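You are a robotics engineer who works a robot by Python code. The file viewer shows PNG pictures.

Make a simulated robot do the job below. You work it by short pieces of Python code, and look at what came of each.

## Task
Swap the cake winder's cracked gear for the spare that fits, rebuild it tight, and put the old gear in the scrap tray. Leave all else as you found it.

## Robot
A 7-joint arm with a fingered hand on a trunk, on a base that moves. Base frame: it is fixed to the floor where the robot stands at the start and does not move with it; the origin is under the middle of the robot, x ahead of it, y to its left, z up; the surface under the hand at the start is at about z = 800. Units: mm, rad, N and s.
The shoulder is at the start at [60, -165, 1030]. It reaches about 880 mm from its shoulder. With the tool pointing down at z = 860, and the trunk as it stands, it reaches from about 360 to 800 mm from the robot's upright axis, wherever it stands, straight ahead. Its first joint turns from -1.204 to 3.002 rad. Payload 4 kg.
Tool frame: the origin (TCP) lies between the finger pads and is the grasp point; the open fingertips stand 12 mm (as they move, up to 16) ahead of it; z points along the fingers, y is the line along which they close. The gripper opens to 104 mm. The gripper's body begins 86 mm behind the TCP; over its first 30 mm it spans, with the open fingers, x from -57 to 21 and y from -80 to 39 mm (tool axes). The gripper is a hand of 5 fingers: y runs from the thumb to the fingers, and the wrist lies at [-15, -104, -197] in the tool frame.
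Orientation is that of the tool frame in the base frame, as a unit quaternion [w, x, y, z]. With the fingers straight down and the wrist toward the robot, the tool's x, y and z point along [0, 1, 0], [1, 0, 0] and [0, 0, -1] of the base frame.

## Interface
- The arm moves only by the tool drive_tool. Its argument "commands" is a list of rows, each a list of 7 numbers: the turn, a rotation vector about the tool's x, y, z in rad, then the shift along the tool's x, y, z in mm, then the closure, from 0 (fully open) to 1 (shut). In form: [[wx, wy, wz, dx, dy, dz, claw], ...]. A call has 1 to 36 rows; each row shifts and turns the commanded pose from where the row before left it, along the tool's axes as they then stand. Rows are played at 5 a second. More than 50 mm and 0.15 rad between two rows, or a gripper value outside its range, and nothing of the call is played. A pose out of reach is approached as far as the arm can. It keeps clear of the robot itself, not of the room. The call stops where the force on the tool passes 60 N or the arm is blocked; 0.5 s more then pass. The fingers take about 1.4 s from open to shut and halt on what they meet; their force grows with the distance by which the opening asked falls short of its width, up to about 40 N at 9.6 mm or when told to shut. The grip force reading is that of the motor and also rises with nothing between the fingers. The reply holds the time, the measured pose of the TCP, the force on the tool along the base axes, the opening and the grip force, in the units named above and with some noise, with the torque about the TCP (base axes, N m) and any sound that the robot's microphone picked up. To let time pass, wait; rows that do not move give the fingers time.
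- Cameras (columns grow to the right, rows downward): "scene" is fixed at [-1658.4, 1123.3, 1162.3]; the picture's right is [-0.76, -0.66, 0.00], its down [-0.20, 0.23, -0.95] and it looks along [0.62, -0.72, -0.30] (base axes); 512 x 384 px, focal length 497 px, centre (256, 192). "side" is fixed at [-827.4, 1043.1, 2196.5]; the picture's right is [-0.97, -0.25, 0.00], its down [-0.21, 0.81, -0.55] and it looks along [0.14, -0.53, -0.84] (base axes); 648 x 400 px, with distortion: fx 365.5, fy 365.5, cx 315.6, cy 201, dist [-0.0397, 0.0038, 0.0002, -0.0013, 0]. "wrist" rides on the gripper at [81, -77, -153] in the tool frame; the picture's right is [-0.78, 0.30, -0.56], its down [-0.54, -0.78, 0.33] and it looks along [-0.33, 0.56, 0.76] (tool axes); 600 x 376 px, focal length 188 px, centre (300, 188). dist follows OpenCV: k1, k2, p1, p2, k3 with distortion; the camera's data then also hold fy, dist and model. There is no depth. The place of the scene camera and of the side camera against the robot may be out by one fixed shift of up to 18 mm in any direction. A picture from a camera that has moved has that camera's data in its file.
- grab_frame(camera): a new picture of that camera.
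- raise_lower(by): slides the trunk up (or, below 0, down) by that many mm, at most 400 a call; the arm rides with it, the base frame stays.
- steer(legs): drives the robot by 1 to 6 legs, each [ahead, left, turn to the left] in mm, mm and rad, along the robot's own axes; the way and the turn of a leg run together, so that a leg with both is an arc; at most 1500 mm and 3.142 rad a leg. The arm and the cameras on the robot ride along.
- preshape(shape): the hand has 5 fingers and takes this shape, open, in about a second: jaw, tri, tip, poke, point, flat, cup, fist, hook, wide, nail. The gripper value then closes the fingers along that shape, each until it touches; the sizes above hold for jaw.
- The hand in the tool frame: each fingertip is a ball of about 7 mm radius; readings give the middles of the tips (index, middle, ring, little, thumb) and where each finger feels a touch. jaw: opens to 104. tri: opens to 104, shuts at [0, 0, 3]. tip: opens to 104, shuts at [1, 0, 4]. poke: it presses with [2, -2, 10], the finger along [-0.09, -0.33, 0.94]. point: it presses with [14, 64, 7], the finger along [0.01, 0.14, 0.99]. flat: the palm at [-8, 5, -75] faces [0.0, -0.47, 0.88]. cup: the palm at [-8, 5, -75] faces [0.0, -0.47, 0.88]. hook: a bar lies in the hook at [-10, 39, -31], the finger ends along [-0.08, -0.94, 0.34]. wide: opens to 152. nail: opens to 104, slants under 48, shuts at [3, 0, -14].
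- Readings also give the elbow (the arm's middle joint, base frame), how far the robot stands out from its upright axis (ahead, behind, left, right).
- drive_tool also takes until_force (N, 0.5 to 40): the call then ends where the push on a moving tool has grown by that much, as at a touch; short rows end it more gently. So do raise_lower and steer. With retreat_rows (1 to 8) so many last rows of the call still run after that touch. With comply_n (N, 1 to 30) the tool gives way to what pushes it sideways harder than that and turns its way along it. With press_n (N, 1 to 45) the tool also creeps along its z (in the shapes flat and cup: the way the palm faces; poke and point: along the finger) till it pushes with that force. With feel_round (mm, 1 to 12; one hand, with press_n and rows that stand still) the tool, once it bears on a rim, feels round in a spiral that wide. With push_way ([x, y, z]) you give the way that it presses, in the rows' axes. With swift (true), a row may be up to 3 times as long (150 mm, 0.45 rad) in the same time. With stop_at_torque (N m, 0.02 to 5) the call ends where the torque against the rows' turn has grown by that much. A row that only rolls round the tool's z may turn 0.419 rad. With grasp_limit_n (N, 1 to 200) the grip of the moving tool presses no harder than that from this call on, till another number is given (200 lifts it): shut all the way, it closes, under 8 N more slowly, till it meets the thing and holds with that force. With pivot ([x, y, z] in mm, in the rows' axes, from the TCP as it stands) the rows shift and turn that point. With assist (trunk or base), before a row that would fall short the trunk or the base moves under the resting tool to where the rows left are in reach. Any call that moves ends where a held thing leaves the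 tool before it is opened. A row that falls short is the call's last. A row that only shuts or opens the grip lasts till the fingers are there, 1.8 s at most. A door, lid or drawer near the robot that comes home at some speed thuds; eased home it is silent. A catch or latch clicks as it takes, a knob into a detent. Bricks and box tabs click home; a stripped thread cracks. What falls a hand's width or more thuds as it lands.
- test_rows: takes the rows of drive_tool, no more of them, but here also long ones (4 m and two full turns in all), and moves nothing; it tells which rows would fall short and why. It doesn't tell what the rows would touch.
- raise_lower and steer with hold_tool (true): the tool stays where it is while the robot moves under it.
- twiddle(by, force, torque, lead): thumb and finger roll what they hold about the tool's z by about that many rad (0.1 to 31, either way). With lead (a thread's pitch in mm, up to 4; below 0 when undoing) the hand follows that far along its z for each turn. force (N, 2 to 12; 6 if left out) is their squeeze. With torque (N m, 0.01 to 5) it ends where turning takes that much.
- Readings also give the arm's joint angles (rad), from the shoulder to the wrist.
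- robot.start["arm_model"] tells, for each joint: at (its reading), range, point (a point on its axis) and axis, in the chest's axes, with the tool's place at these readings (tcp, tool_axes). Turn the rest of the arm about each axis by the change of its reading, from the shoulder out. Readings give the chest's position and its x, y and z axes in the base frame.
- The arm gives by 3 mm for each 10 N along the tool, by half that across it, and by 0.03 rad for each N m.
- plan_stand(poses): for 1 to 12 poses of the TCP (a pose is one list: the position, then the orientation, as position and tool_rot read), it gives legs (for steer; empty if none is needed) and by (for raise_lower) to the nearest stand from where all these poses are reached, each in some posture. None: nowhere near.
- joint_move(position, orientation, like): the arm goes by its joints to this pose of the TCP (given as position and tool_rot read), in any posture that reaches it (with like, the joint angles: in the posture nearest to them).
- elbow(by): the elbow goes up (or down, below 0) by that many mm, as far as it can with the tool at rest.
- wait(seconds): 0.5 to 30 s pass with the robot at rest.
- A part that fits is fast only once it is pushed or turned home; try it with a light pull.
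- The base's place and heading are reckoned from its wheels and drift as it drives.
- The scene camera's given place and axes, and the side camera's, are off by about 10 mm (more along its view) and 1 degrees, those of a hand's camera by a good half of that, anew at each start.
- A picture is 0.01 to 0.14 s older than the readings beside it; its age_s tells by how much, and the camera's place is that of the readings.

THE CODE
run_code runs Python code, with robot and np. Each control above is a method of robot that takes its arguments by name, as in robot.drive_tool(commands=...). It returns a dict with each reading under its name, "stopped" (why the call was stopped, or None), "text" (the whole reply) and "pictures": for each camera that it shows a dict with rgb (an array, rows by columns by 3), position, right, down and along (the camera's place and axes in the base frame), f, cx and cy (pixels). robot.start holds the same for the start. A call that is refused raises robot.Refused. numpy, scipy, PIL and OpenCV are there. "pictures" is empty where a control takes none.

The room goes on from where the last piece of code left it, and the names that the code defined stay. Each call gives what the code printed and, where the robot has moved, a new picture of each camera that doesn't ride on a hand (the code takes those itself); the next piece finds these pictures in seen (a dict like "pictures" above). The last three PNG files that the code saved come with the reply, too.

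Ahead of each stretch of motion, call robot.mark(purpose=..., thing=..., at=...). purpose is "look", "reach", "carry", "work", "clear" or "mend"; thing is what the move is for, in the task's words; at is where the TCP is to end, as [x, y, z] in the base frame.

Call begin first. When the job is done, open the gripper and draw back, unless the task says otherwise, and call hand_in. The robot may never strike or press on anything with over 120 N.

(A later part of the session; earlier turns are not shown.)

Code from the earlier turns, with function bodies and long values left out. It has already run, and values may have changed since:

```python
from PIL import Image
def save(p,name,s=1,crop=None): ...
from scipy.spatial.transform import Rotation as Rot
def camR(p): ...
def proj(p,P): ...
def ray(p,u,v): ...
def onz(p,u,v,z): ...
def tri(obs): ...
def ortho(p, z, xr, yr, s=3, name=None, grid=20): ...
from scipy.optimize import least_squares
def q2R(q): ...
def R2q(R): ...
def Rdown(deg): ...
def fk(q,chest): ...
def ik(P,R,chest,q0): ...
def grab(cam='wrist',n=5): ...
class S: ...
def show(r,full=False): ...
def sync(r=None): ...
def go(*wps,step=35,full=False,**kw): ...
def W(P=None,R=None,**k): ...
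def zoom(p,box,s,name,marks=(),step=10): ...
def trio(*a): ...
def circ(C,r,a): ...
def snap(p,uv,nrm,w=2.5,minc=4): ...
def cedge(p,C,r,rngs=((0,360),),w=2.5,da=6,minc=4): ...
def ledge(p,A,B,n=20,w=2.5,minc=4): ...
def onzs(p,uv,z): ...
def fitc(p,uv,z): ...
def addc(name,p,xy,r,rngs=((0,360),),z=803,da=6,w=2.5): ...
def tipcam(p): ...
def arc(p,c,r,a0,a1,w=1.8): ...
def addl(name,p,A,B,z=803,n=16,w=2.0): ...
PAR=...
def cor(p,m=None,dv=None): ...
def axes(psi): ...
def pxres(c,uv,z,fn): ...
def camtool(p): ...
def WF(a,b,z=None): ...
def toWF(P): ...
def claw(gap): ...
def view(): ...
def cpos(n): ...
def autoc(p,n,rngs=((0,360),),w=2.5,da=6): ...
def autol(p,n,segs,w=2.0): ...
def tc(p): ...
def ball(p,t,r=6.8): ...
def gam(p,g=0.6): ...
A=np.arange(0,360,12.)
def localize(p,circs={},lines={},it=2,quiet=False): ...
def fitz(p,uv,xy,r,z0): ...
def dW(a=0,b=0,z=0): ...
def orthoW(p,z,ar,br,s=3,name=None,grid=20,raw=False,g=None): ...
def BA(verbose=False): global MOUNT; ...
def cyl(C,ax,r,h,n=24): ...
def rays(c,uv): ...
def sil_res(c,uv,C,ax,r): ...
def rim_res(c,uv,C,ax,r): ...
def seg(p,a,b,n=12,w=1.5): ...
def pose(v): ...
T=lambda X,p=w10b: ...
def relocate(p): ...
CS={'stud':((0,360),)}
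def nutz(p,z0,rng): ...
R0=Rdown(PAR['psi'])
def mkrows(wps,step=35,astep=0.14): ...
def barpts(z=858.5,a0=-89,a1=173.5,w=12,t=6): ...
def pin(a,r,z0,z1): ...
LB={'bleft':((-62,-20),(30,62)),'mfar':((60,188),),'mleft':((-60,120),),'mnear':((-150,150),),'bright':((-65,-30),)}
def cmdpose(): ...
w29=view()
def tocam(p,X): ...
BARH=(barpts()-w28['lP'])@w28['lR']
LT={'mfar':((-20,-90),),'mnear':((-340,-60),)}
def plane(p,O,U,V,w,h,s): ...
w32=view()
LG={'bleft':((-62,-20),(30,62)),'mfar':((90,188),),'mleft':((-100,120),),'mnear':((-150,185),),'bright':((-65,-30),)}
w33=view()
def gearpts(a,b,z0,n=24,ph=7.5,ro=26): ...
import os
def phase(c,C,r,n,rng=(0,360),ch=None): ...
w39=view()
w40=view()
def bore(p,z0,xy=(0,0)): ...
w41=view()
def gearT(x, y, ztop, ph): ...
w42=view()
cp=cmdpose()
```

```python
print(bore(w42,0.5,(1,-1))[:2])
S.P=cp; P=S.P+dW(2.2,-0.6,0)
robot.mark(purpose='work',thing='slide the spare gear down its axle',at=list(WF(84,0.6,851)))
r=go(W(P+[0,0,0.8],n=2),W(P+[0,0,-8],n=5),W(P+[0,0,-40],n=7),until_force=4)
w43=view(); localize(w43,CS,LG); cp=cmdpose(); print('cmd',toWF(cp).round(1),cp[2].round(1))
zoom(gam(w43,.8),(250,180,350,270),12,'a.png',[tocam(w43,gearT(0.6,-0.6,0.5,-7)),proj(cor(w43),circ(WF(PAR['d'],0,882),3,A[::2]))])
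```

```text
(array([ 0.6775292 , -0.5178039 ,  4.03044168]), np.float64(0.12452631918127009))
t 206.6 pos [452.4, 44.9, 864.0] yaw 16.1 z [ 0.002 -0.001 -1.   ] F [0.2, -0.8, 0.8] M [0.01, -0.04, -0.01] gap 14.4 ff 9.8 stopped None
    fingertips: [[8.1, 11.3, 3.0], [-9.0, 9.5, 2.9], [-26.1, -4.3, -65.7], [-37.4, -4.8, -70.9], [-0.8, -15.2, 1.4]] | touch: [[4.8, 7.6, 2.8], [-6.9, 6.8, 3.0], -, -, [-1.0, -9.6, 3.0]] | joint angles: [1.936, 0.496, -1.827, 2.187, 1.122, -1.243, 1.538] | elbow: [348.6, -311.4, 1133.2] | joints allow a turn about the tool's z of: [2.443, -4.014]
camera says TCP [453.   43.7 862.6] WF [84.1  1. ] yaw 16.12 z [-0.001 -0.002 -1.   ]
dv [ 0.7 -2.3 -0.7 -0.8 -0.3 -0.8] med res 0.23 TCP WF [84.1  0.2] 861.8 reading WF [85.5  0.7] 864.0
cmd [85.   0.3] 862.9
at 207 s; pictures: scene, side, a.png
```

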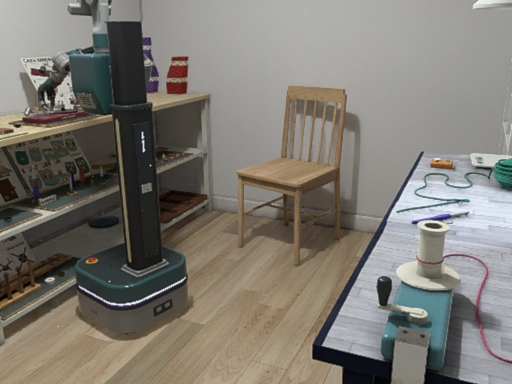

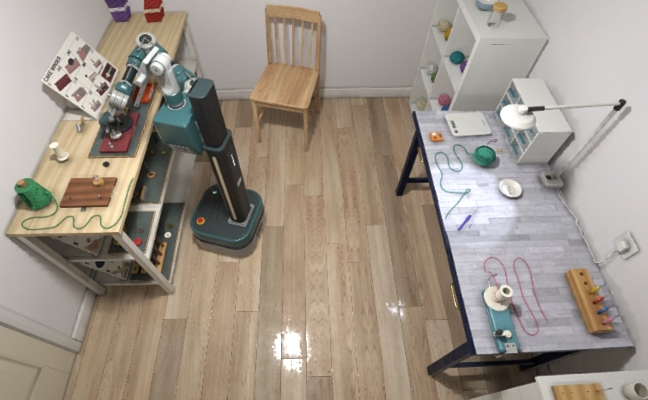

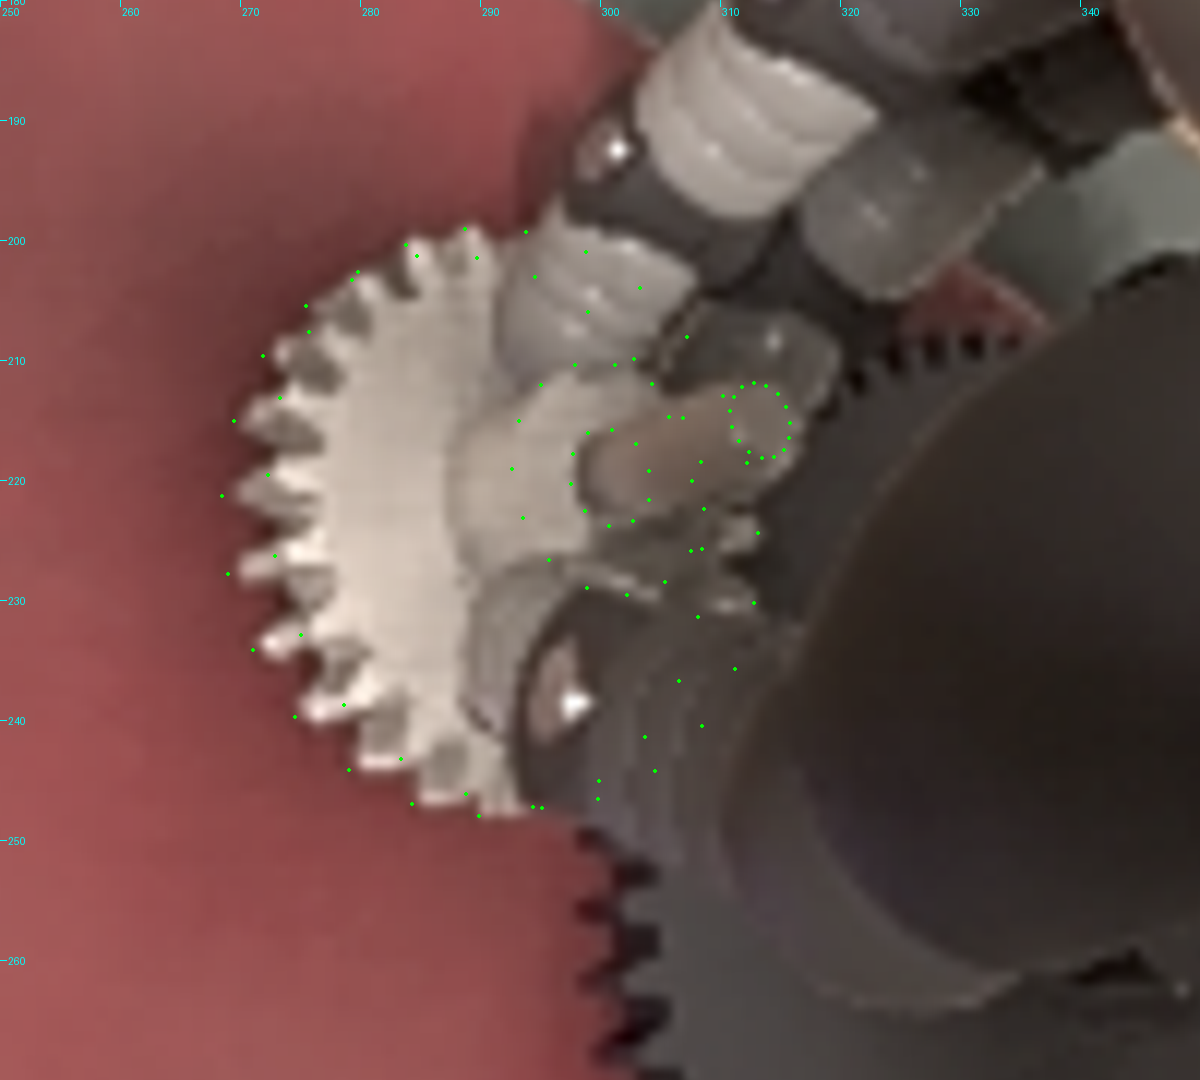

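```python
red=lambda im: im[...,0]-im[...,1]
zt=w43['lP'][2]-13.2
ps=(phase(cor(w43),WF(PAR['d'],0,zt),24.3,24,(70,200))[0]-PAR['psi']-90)%15; print('spare',ps)
for nm,p in (('before',w33),('now',w43)):
    print(nm,[(n,round(phase(cor(p),WF(0,0,838),60.3,n,(135,205))[1],1)) for n in (58,60,62)],(phase(cor(p),WF(0,0,838),60.3,60,(135,205))[0]-PAR['psi']-90+3)%6-3)
ims=[np.array(orthoW(p,838,(20,115),(-65,35),8,grid=10,g=.6)) for p in (w33,w43)]; Image.fromarray(np.hstack(ims)).save('a.png')
```

```text
spare 7.797821271064521
before [(58, np.float64(8.3)), (60, np.float64(12.9)), (62, np.float64(11.7))] -0.5892750497002339
now [(58, np.float64(7.0)), (60, np.float64(11.0)), (62, np.float64(10.5))] -0.6041234874607113
at 207 s; pictures: a.png
```

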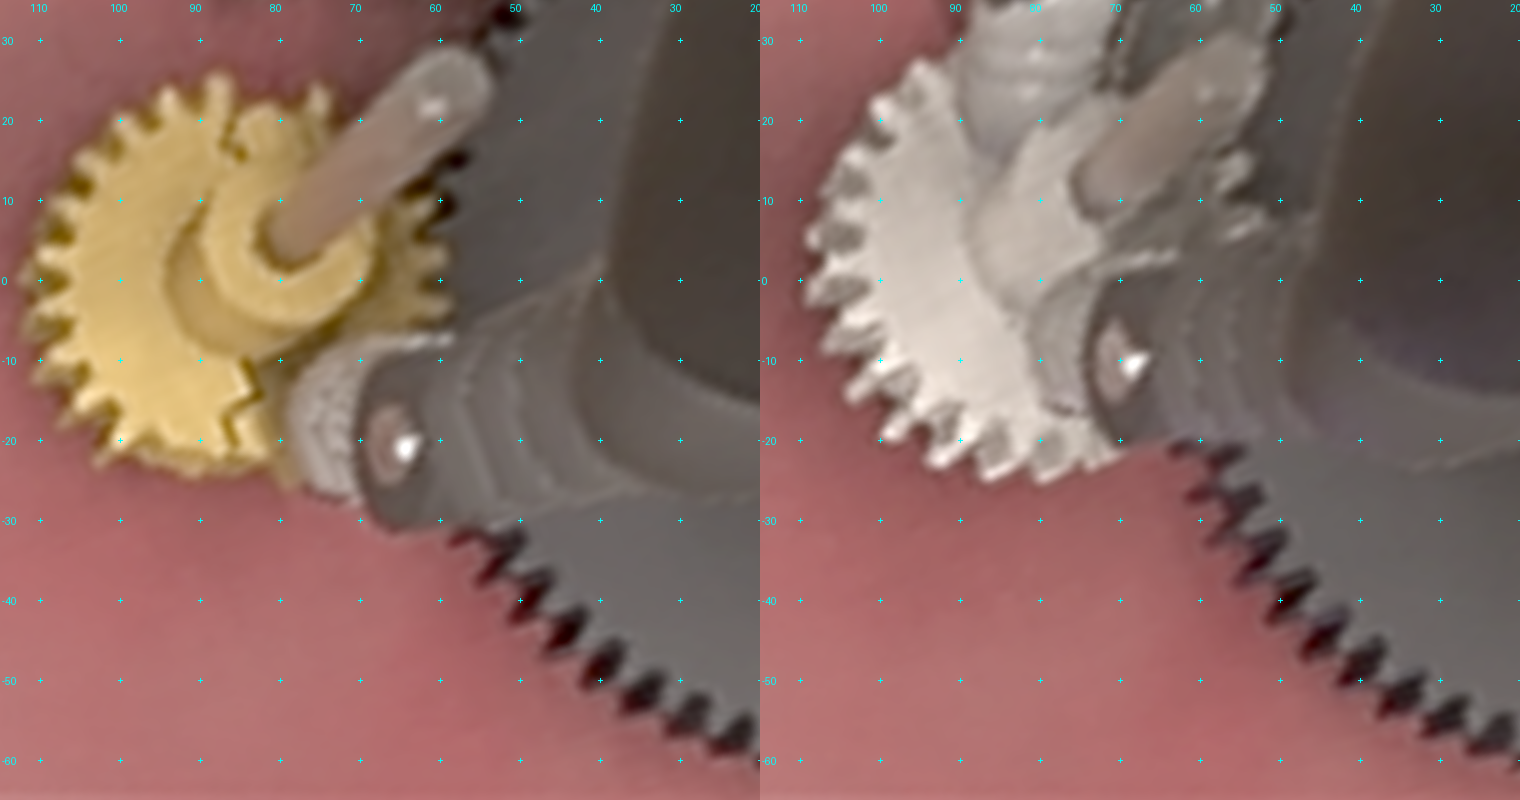

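```python
S.P=cp
r=go(W(S.P+dW(-0.3,0,-16),n=8),until_force=5)
w44=view(); localize(w44,CS,LG); cp=cmdpose(); print('cmd',toWF(cp).round(1),cp[2].round(1))
zoom(gam(w44,.8),(250,180,350,270),12,'a.png',[proj(cor(w44),gearpts(PAR['d'],0,829))])
```

```text
t 208.9 pos [453.5, 43.8, 852.8] yaw 16.1 z [ 0.002 -0.001 -1.   ] F [-0.7, -1.0, 2.4] M [0.01, 0.06, -0.03] gap 12.0 ff 9.8 stopped stopped in row 8: the force on the tool changed by as much as was asked; the commanded pose now lies on the row's line, as far along as the tool got
    fingertips: [[9.2, 11.2, 3.8], [-9.0, 9.5, 2.9], [-26.1, -4.3, -65.7], [-37.4, -4.8, -70.9], [-1.2, -14.7, 2.7]] | touch: [[6.2, 8.1, 3.9], [-6.1, 6.9, 3.0], -, -, [0.0, -10.2, 4.0]] | joint angles: [1.927, 0.487, -1.855, 2.187, 1.094, -1.227, 1.555] | elbow: [352.0, -306.7, 1130.2] | joints allow a turn about the tool's z of: [2.443, -4.014] | stopped in row 8: the force on the tool changed by as much as was asked; the commanded pose now lies on the row's line, as far along as the tool got
camera says TCP [454.3  43.1 851.7] WF [83.3  2. ] yaw 16.0 z [ 0.002 -0.003 -1.   ]
dv [ 1.  -1.2  1.4 -1.5  0.5 -0.6] med res 0.23 TCP WF [84.2  0.7] 851.1 reading WF [84.1  1.5] 852.8
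cmd [85.   0.2] 850.9
at 209 s; pictures: scene, side, a.png
```

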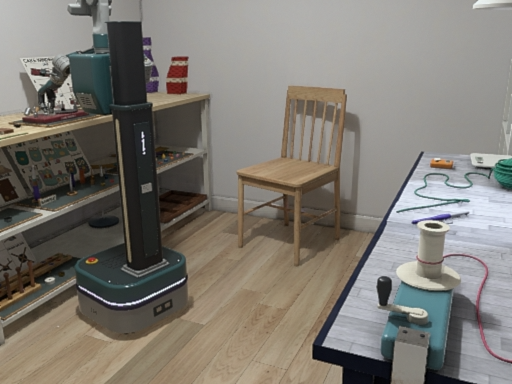

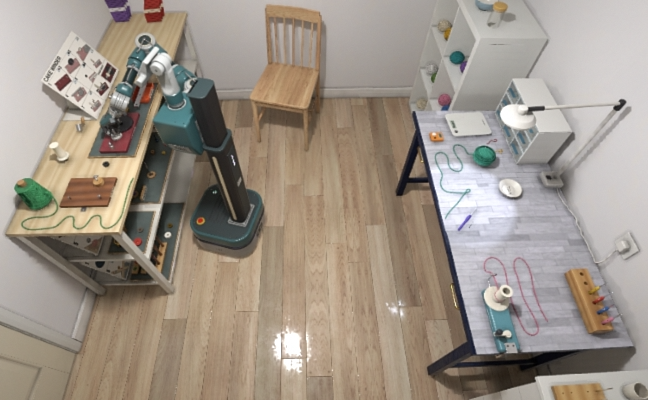

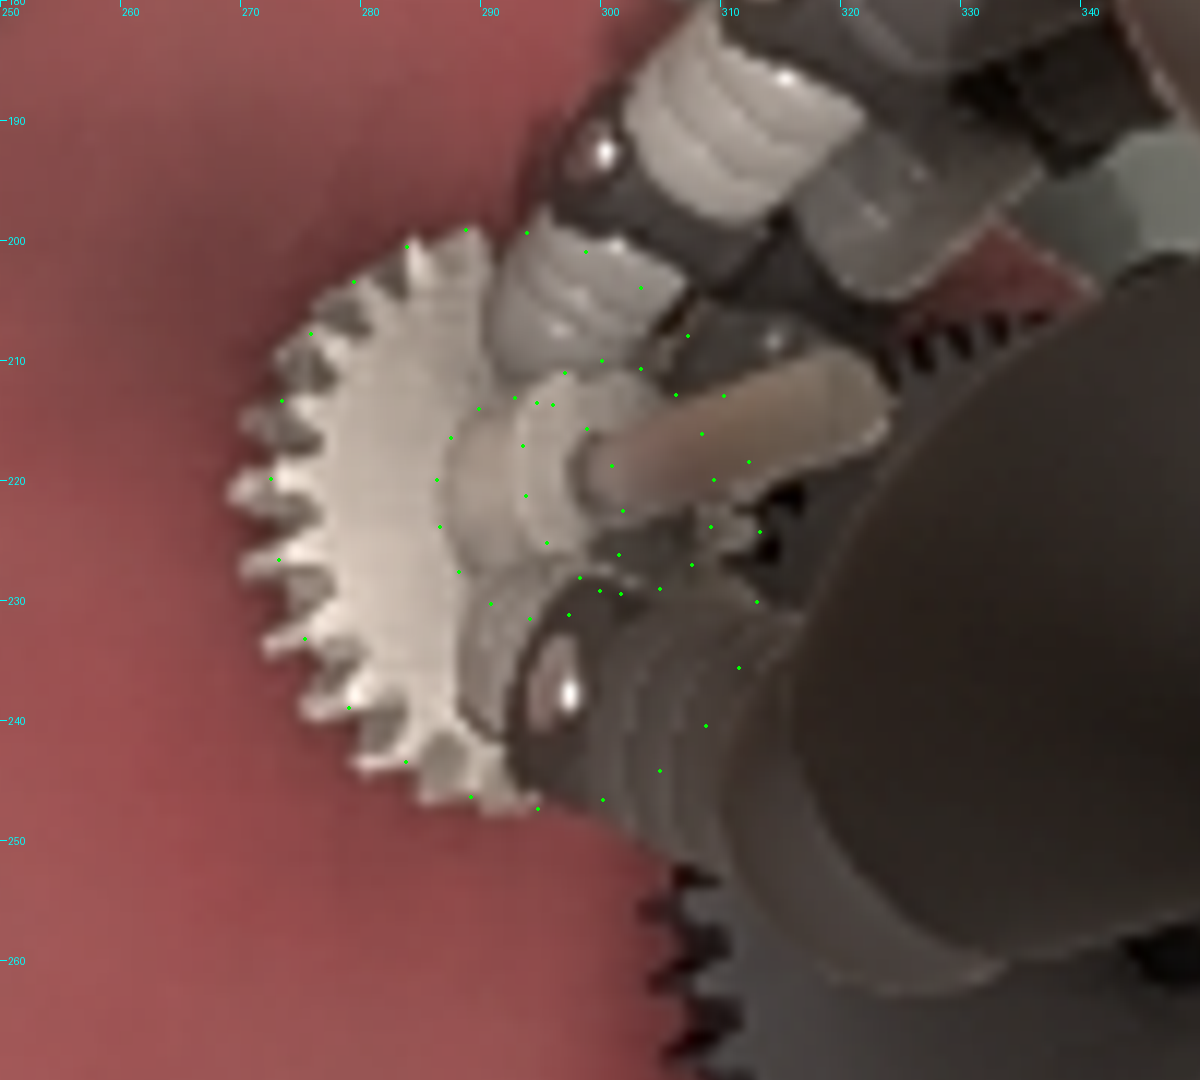

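```python
S.P=cp
r=go(W(n=5),press_n=10)
robot.mark(purpose='clear',thing='let go of the spare gear',at=list(WF(84,0.6,900)))
S.P=cmdpose(); S.R=R0.copy()
go(W(S.P+[0,0,2.5],c=0.66,n=1),W(WF(84,0.5,902),c=0.62,n=3))
w45=view(); localize(w45,CS,LG)
zoom(gam(w45,.8),(230,180,350,280),11,'a.png',[proj(cor(w45),gearpts(PAR['d'],0,829))])
```

```text
t 210.1 pos [453.5, 43.9, 852.6] yaw 16.1 z [ 0.  0. -1.] F [-2.0, -0.9, 10.9] M [-0.01, 0.18, -0.01] gap 12.1 ff 10.2 stopped None
    mean force: [-1.59, -0.93, 8.11] | fingertips: [[9.2, 11.2, 3.8], [-9.0, 9.5, 2.9], [-26.1, -4.3, -65.7], [-37.4, -4.8, -70.9], [-1.2, -14.7, 2.7]] | touch: [[6.3, 8.6, 3.9], [-5.6, 7.4, 3.7], -, -, [0.1, -13.0, 7.3]] | joint angles: [1.923, 0.489, -1.855, 2.183, 1.093, -1.225, 1.553] | elbow: [350.3, -307.1, 1130.5] | joints allow a turn about the tool's z of: [1.745, -4.014]
t 211.4 pos [451.0, 42.3, 901.6] yaw 16.1 z [ 0.002 -0.001 -1.   ] F [-0.7, -0.3, 0.6] M [-0.02, 0.0, 0.0] gap 37.1 ff 0.1 stopped None
    fingertips: [[8.7, 27.4, 4.7], [-9.3, 26.4, 3.7], [-25.4, -6.4, -60.5], [-36.7, -8.4, -67.2], [-0.9, -27.8, 3.4]] | joint angles: [2.005, 0.51, -1.765, 2.169, 1.243, -1.269, 1.475] | elbow: [338.8, -316.8, 1155.6] | joints allow a turn about the tool's z of: [2.443, -4.014]
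camera says TCP [452.7  43.4 902.9] WF [83.9  0.6] yaw 16.01 z [ 0.002 -0.002 -1.   ]
dv [-0.  -2.4  1.1 -1.7 -0.1 -0.8] med res 0.28 TCP WF [84.4 -1.1] 902.0 reading WF [83.4 -1.3] 901.6
at 211 s; pictures: scene, side, a.png
```

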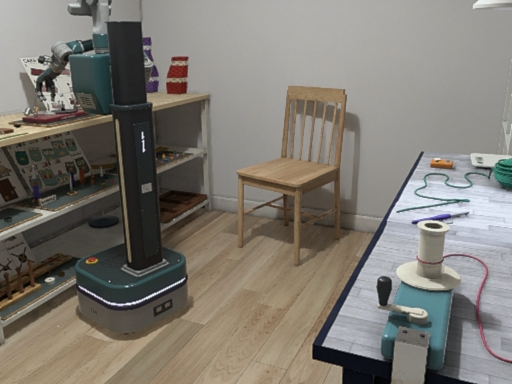

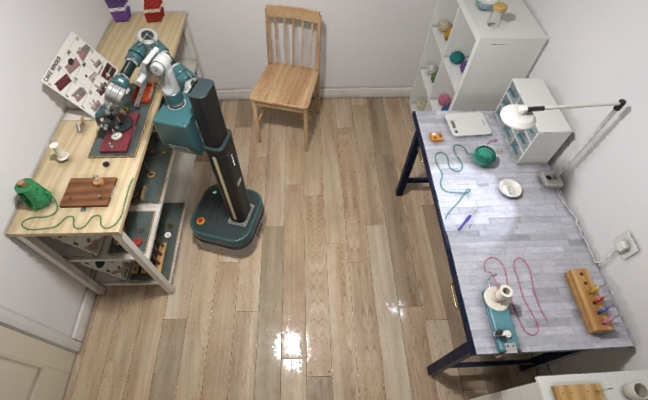

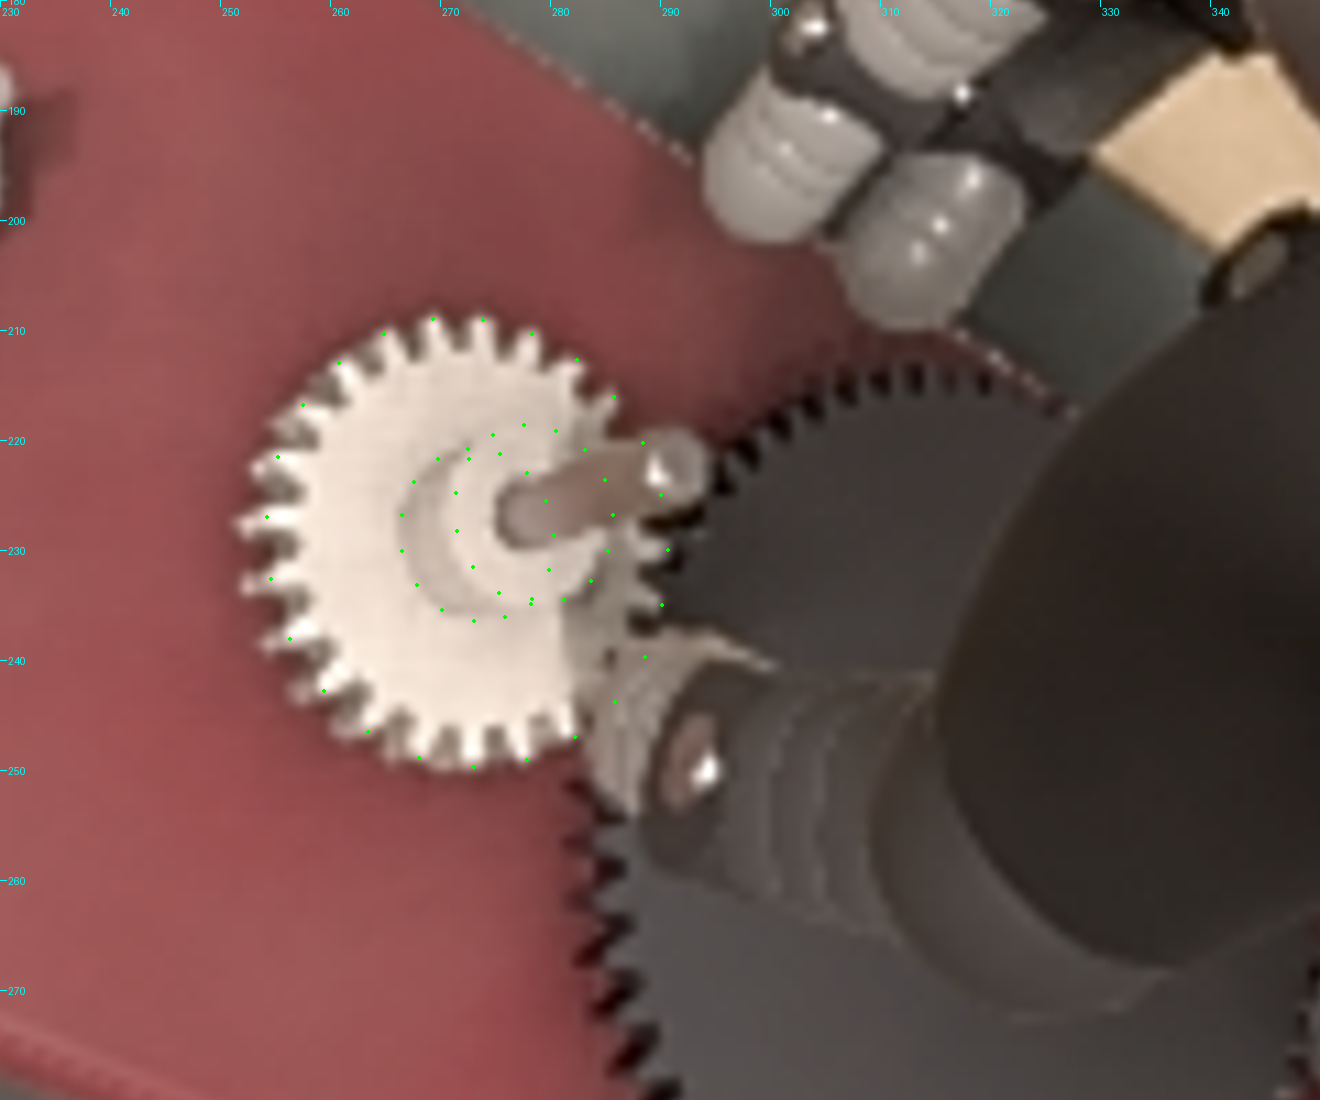

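```python
S.P=cmdpose()
robot.mark(purpose='reach',thing="the winder's bar",at=list(WF(-253,-50.3,846)))
go(W(WF(30,-12,912)),W(WF(-150,-42,905)),W(WF(-235,-50,880)),W(WF(-253,-50.3,862),n=1),W(WF(-253,-50.3,846),n=2),step=40)
w46=view(); localize(w46,{},LT); cp=cmdpose(); print('cmd',toWF(cp).round(1),cp[2].round(1))
def barpose(p,z=None,w=2.5):
    # the bar's pose in the tool frame from its edges and holes; unknown: x,y,z,yaw,pitch,roll
    c=tc(p); x=np.array(barpose.x)
    def T(x,X): return X@Rot.from_rotvec(np.radians([x[5],x[4],x[3]])).as_matrix().T+x[:3]
    holes={'h0':160.5-44,'h1':84.6-44}; Aa=np.arange(0,360,15.)
    for it in range(2):
        obs=[]
        for n,a in holes.items():
            uv=proj(c,T(x,circ([a,0,0],4.55,Aa))); t=proj(c,T(x,circ([a,0,0],4.55,Aa+1)))-uv; t/=np.linalg.norm(t,axis=1)[:,None]
            obs.append((circ([a,0,0],4.55,np.arange(0,360,1.)),snap(p,uv,np.c_[t[:,1],-t[:,0]],w if it==0 else 1.2)))
        for A_,B_ in (([128,12,0],[20,12,0]),([130.3,-10,0],[130.3,10,0]),([128,-12,0],[20,-12,0]),([-62,-12,0],[-125,-12,0])):
            obs.append((np.array(A_)+np.linspace(-.2,1.2,1500)[:,None]*(np.array(B_)-A_),ledge(c,*T(x,np.array([A_,B_],float)),14,w if it==0 else 1.2)))
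        def f(x):
            r=[np.min(np.linalg.norm(uv[:,None]-proj(c,T(x,X))[None],axis=2),axis=1) for X,uv in obs if len(uv)]
            return np.r_[np.concatenate(r)/.3,(x[2]-barpose.x[2])/0.7,x[4]/1.,x[5]/2.]
        s=least_squares(f,x,loss='soft_l1',diff_step=None,x_scale=1.); x=s.x
    barpose.T=lambda X,x=x: T(x,np.asarray(X,float)); barpose.obs=[o[1] for o in obs if len(o[1])]
    return x
barpose.x=[0.7,-0.2,-0.3,0,0,0]
for nm,p in (('lifted',w29),('on rim',w32),('now',w46)): print(nm,barpose(p).round(2))
zoom(gam(w46,.7),(150,120,400,310),5,'a.png',[tocam(w46,BARH)])
```

```text
t 214.4 pos [497.3, -295.4, 844.5] yaw 16.1 z [ 0.002 -0.001 -1.   ] F [-0.8, 0.5, -1.1] M [0.01, -0.01, 0.0] gap 40.1 ff 0.1 stopped None
    fingertips: [[8.7, 27.4, 4.7], [-8.4, 26.7, 4.2], [-25.2, -7.0, -55.8], [-36.4, -7.5, -62.3], [-0.9, -27.8, 3.4]] | joint angles: [1.881, 1.436, -1.861, 2.042, 1.377, -0.962, 0.394] | elbow: [121.4, -499.3, 1045.2] | joints allow a turn about the tool's z of: [2.618, -3.316]
camera says TCP [ 497.5 -295.8  844.3] WF [-254.4  -50.1] yaw 16.03 z [-0.    -0.003 -1.   ]
dv [ 0.5 -0.2  0.6 -1.6 -0.5  0.2] med res 0.17 TCP WF [-254.4  -51.7] 844.6 reading WF [-254.   -50.2] 844.5
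cmd [-253.   -51.8] 846.2
lifted [ 0.46  0.25 -0.24 -0.03 -0.21  0.43]
on rim [ 0.11 -0.16 -0.34 -0.11  0.66 -0.36]
now [ 0.87  1.13 -1.23 -0.23  0.87 -0.56]
at 214 s; pictures: scene, side, a.png
```

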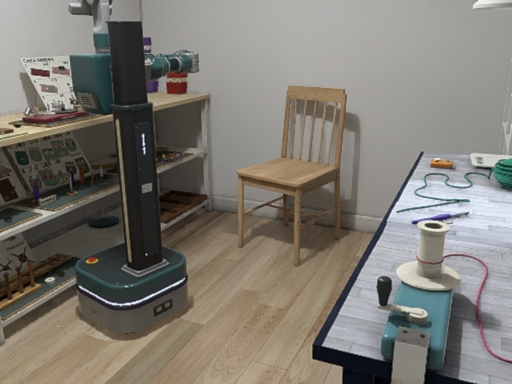

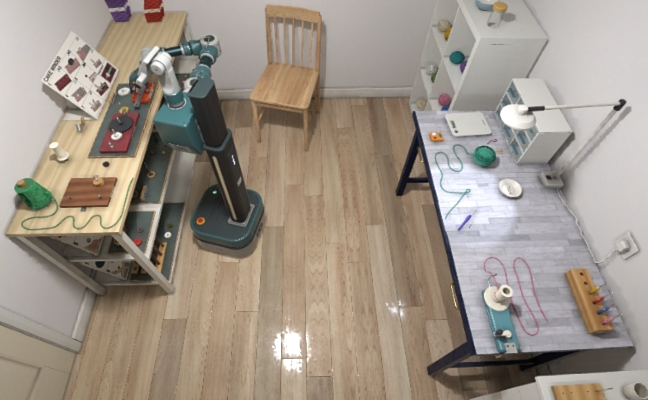

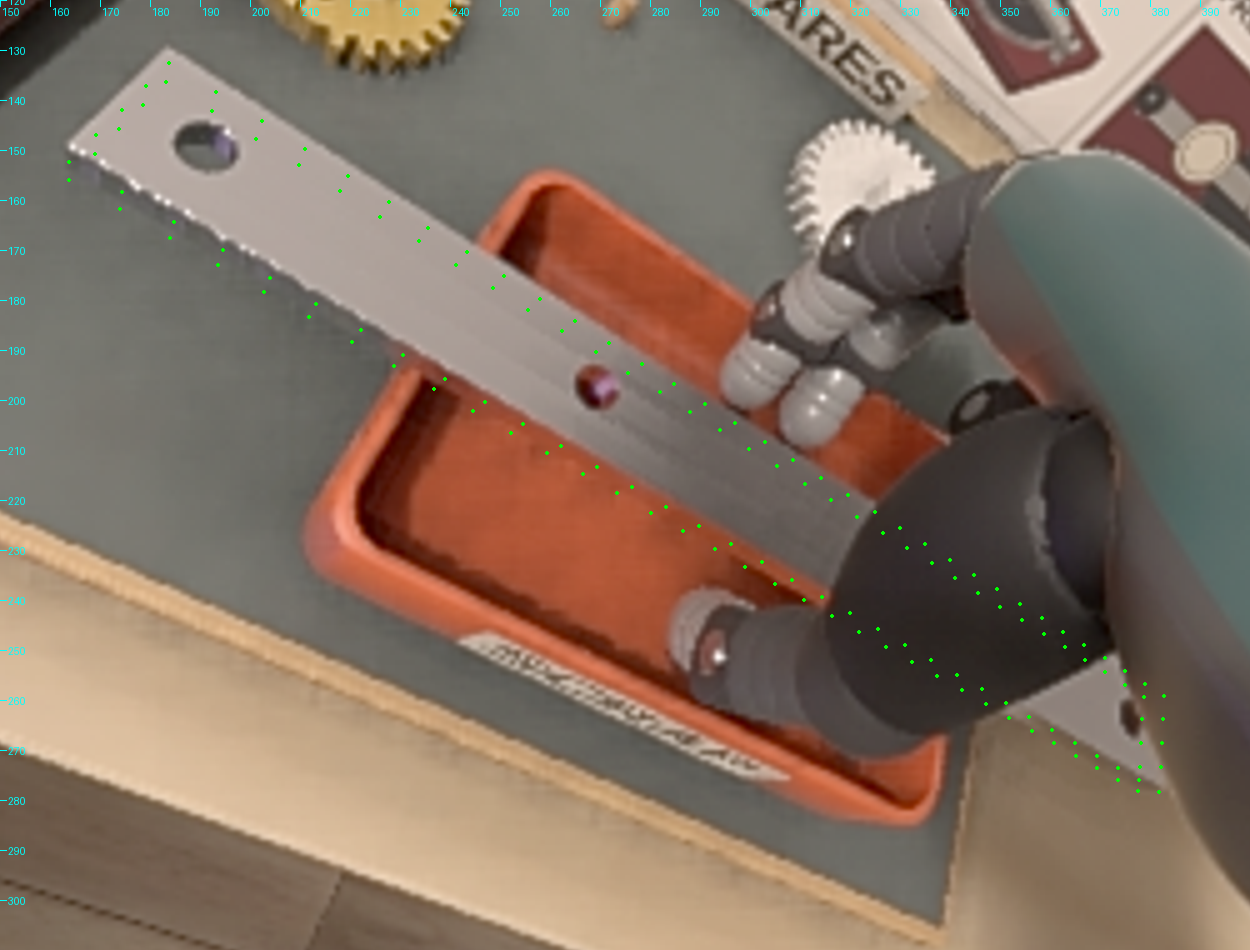

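```python
S.P=cp
go(W(S.P+dW(0.8,1.0,1.2),c=0.68,n=1))
go(W(c=1.0,n=1),W(n=2),grasp_limit_n=16)
w47=view(); print(barpose(w47).round(2))
S.P=cmdpose()
robot.mark(purpose='carry',thing='the bar, back onto its pins',at=list(WF(44,0,859)))
go(W(S.P+[0,0,20],n=2),W(WF(-215,-48,895)),W(WF(-60,-30,904)),W(WF(30,-4,902)),W(WF(43.5,0,899),n=2),W(WF(43.5,0,893),n=1),step=30)
w48=view(); localize(w48,{},LB); cp=cmdpose(); print('cmd',toWF(cp).round(1),cp[2].round(1)); x=barpose(w48); print(x.round(2))
def holesW(p):
    X=p['lP']+barpose.T([[a-44,0,6] for a in (160.5,84.6,0,-76)])@p['lR'].T; return np.c_[toWF(X)-[[160.5,0],[84.6,0],[0,0],[-76,0]],X[:,2]].round(1)
print(holesW(w48))
zoom(gam(w48,.7),(150,120,400,310),6,'a.png',barpose.obs+w48['marks']+[proj(cor(w48),np.vstack([pin(PAR['d'],4,851,882),pin(PAR['d2'],4,852.5,874.6),pin(-76,4,852.5,868)]))])
```

```text
t 215.1 pos [498.0, -295.2, 847.4] yaw 16.1 z [ 0.002 -0.001 -1.   ] F [-0.7, 0.3, 0.0] M [0.01, 0.02, 0.01] gap 35.8 ff 3.4 stopped None
    fingertips: [[8.7, 24.9, 4.1], [-8.7, 24.8, 4.3], [-25.2, -7.0, -55.8], [-36.4, -7.5, -62.3], [0.1, -24.2, 2.8]] | joint angles: [1.883, 1.431, -1.857, 2.04, 1.381, -0.965, 0.394] | elbow: [122.0, -498.2, 1042.7] | joints allow a turn about the tool's z of: [2.618, -3.316]
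t 216.9 pos [498.0, -295.3, 847.0] yaw 16.1 z [ 0.002 -0.001 -1.   ] F [0.3, 0.5, 0.1] M [0.01, -0.02, -0.01] gap 20.2 ff 15.7 stopped None
    mean force: [0.07, -0.05, -0.08] | fingertips: [[8.2, 16.5, 3.8], [-9.3, 16.9, 3.1], [-25.1, -6.8, -62.9], [-35.8, -7.3, -68.0], [0.3, -15.5, 2.9]] | touch: [[7.6, 13.2, 4.1], [-9.4, 12.7, 3.6], -, -, [0.0, -11.3, 2.9]] | joint angles: [1.883, 1.431, -1.857, 2.04, 1.379, -0.965, 0.396] | elbow: [122.0, -498.2, 1042.7] | joints allow a turn about the tool's z of: [2.618, -3.316]
camera says TCP [ 499.1 -294.9  846.6] WF [-254.   -48.4] yaw 16.17 z [-0.    -0.003 -1.   ]
[ 0.16  0.54  0.01  0.26  0.6  -0.1 ]
t 220.8 pos [464.8, 5.1, 892.6] yaw 15.9 z [ 0.    -0.003 -1.   ] F [0.2, -0.1, -1.7] M [-0.02, 0.0, 0.0] gap 20.3 ff 16.1 stopped None
    fingertips: [[8.2, 16.5, 3.8], [-9.3, 16.9, 3.1], [-25.2, -4.5, -64.7], [-37.5, -5.1, -69.9], [0.3, -15.5, 2.9]] | touch: [[8.6, 13.3, 3.9], [-8.4, 13.4, 3.3], -, -, [-0.3, -10.9, 2.8]] | joint angles: [1.99, 0.628, -1.799, 2.192, 1.215, -1.227, 1.389] | elbow: [322.0, -348.2, 1140.7] | joints allow a turn about the tool's z of: [2.443, -3.84]
camera says TCP [464.7   4.8 892.7] WF [43.5  1.5] yaw 16.0 z [ 0.001 -0.002 -1.   ]
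dv [ 0.4  0.5  0.4 -0.1  0.2  0.4] med res 0.24 TCP WF [43.7  1.4] 893.1 reading WF [43.8  1.6] 892.6
cmd [43.7  0.7] 893.0
[ 0.25  0.56 -0.15  0.21 -0.29 -0.07]
[[-1.000e-01  2.500e+00  8.865e+02]
 [-1.000e-01  2.200e+00  8.870e+02]
 [-1.000e-01  1.800e+00  8.875e+02]
 [-1.000e-01  1.500e+00  8.880e+02]]
at 221 s; pictures: scene, side, a.png
```

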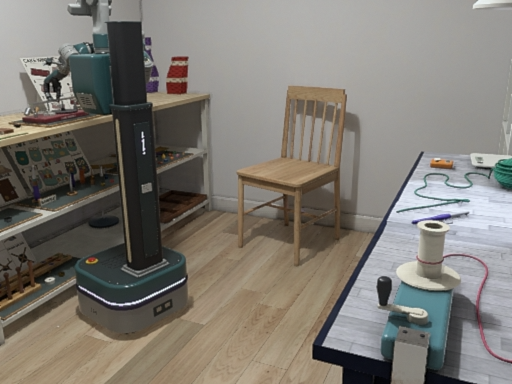

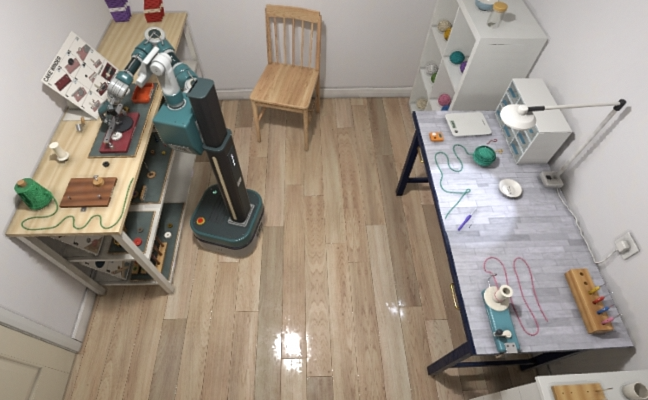

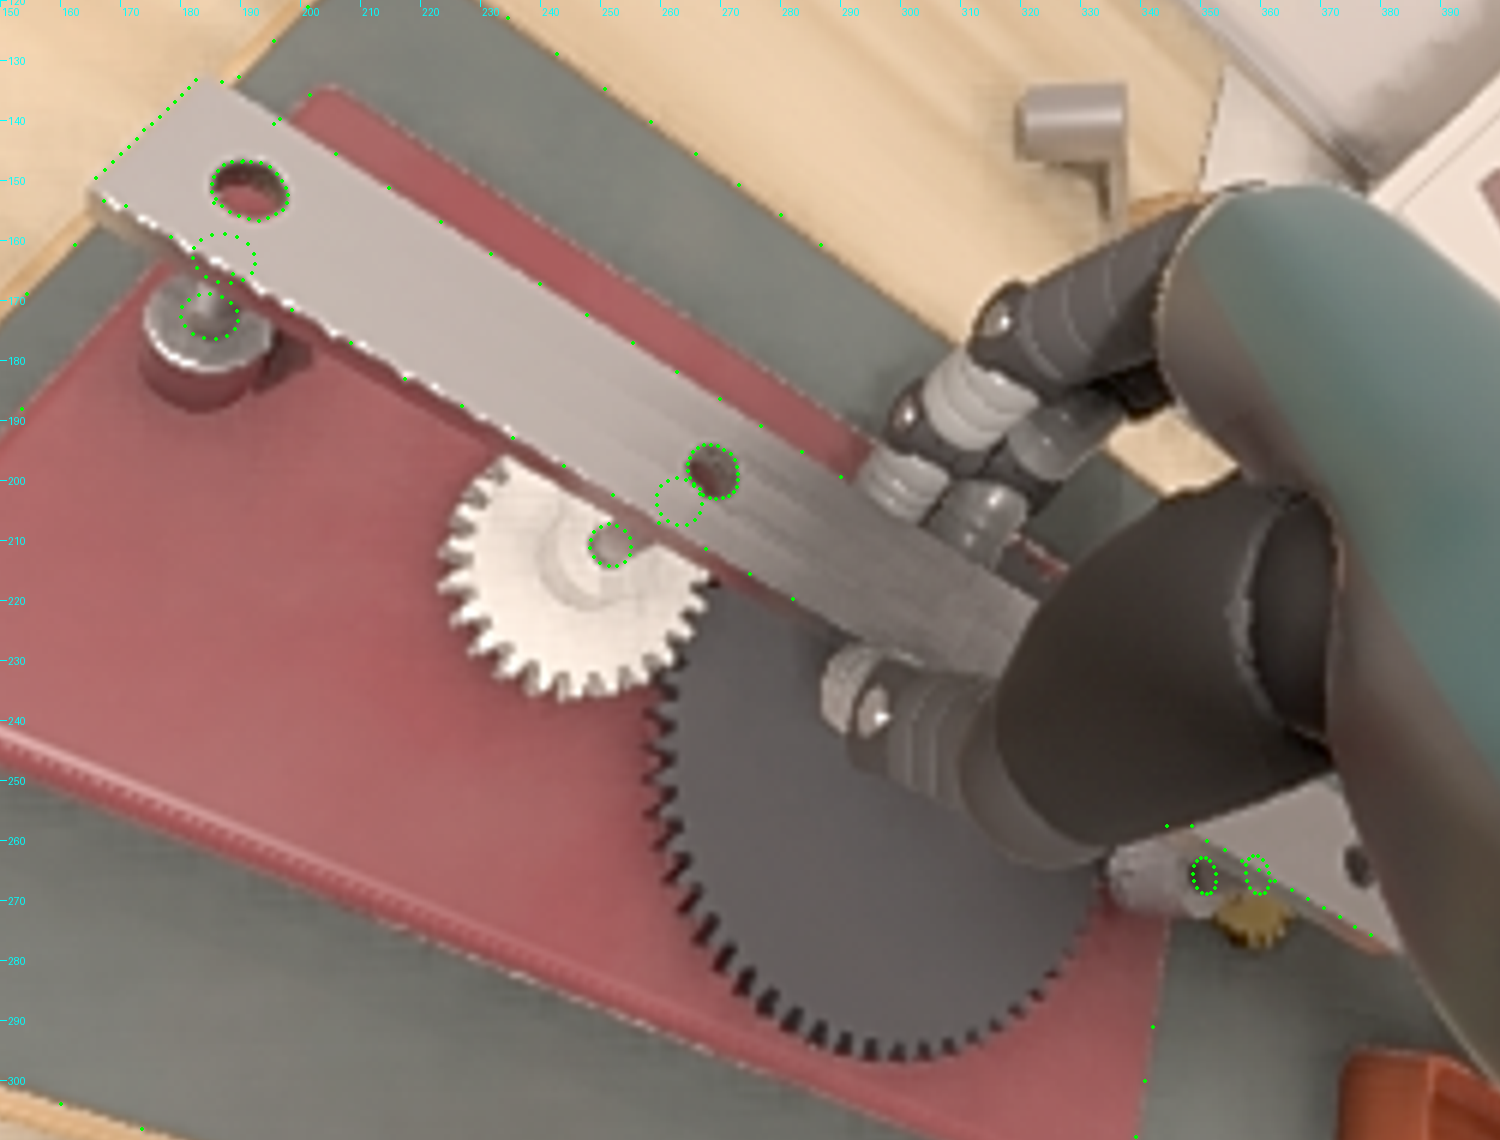

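```python
S.P=cp; P=S.P+dW(-0.1,-1.6,0); Rb=Rot.from_euler('z',0.2,degrees=True).as_matrix()@S.R
robot.mark(purpose='work',thing='seat the bar on its pins',at=list(WF(43.6,-0.3,858.5)))
r=go(W(P+[0,0,-2],Rb,n=2),W(P+[0,0,-11],n=5),W(P+[0,0,-39],n=12),until_force=5)
w49=view(); localize(w49,{},LB); cp=cmdpose(); print('cmd',toWF(cp).round(1),cp[2].round(1)); x=barpose(w49); print(x.round(2)); print(holesW(w49))
zoom(gam(w49,.7),(150,120,400,310),6,'a.png',[proj(cor(w49),barpts())])
```

```text
t 225.2 pos [463.1, 4.5, 859.1] yaw 15.9 z [ 0.    -0.003 -1.   ] F [0.0, 0.4, -0.2] M [-0.02, 0.03, -0.06] gap 20.0 ff 15.8 stopped stopped in row 19: the force on the tool changed by as much as was asked; the commanded pose now lies on the row's line, as far along as the tool got
    fingertips: [[9.2, 17.2, 4.3], [-9.3, 16.9, 3.1], [-25.8, -4.0, -64.7], [-37.5, -5.1, -69.9], [-0.3, -16.7, 2.9]] | touch: [[9.2, 12.1, 3.4], [-8.9, 12.1, 2.9], -, -, [0.5, -12.2, 2.9]] | joint angles: [1.93, 0.625, -1.852, 2.213, 1.107, -1.201, 1.443] | elbow: [332.7, -346.8, 1125.3] | joints allow a turn about the tool's z of: [2.443, -4.014] | stopped in row 19: the force on the tool changed by as much as was asked; the commanded pose now lies on the row's line, as far along as the tool got
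camera says TCP [464.7   3.  858.8] WF [41.8  0.9] yaw 15.9 z [ 0.003 -0.003 -1.   ]
dv [ 0.8  0.7  0.9 -1.2  1.3 -0.3] med res 0.18 TCP WF [43.4  0.2] 858.5 reading WF [43.7 -0.2] 859.1
cmd [43.5 -1. ] 859.1
[ 0.24 -0.   -0.11 -0.52  0.71 -1.3 ]
[[-3.000e-01 -6.000e-01  8.537e+02]
 [-3.000e-01  0.000e+00  8.530e+02]
 [-3.000e-01  7.000e-01  8.521e+02]
 [-3.000e-01  1.200e+00  8.514e+02]]
at 225 s; pictures: scene, side, a.png
```

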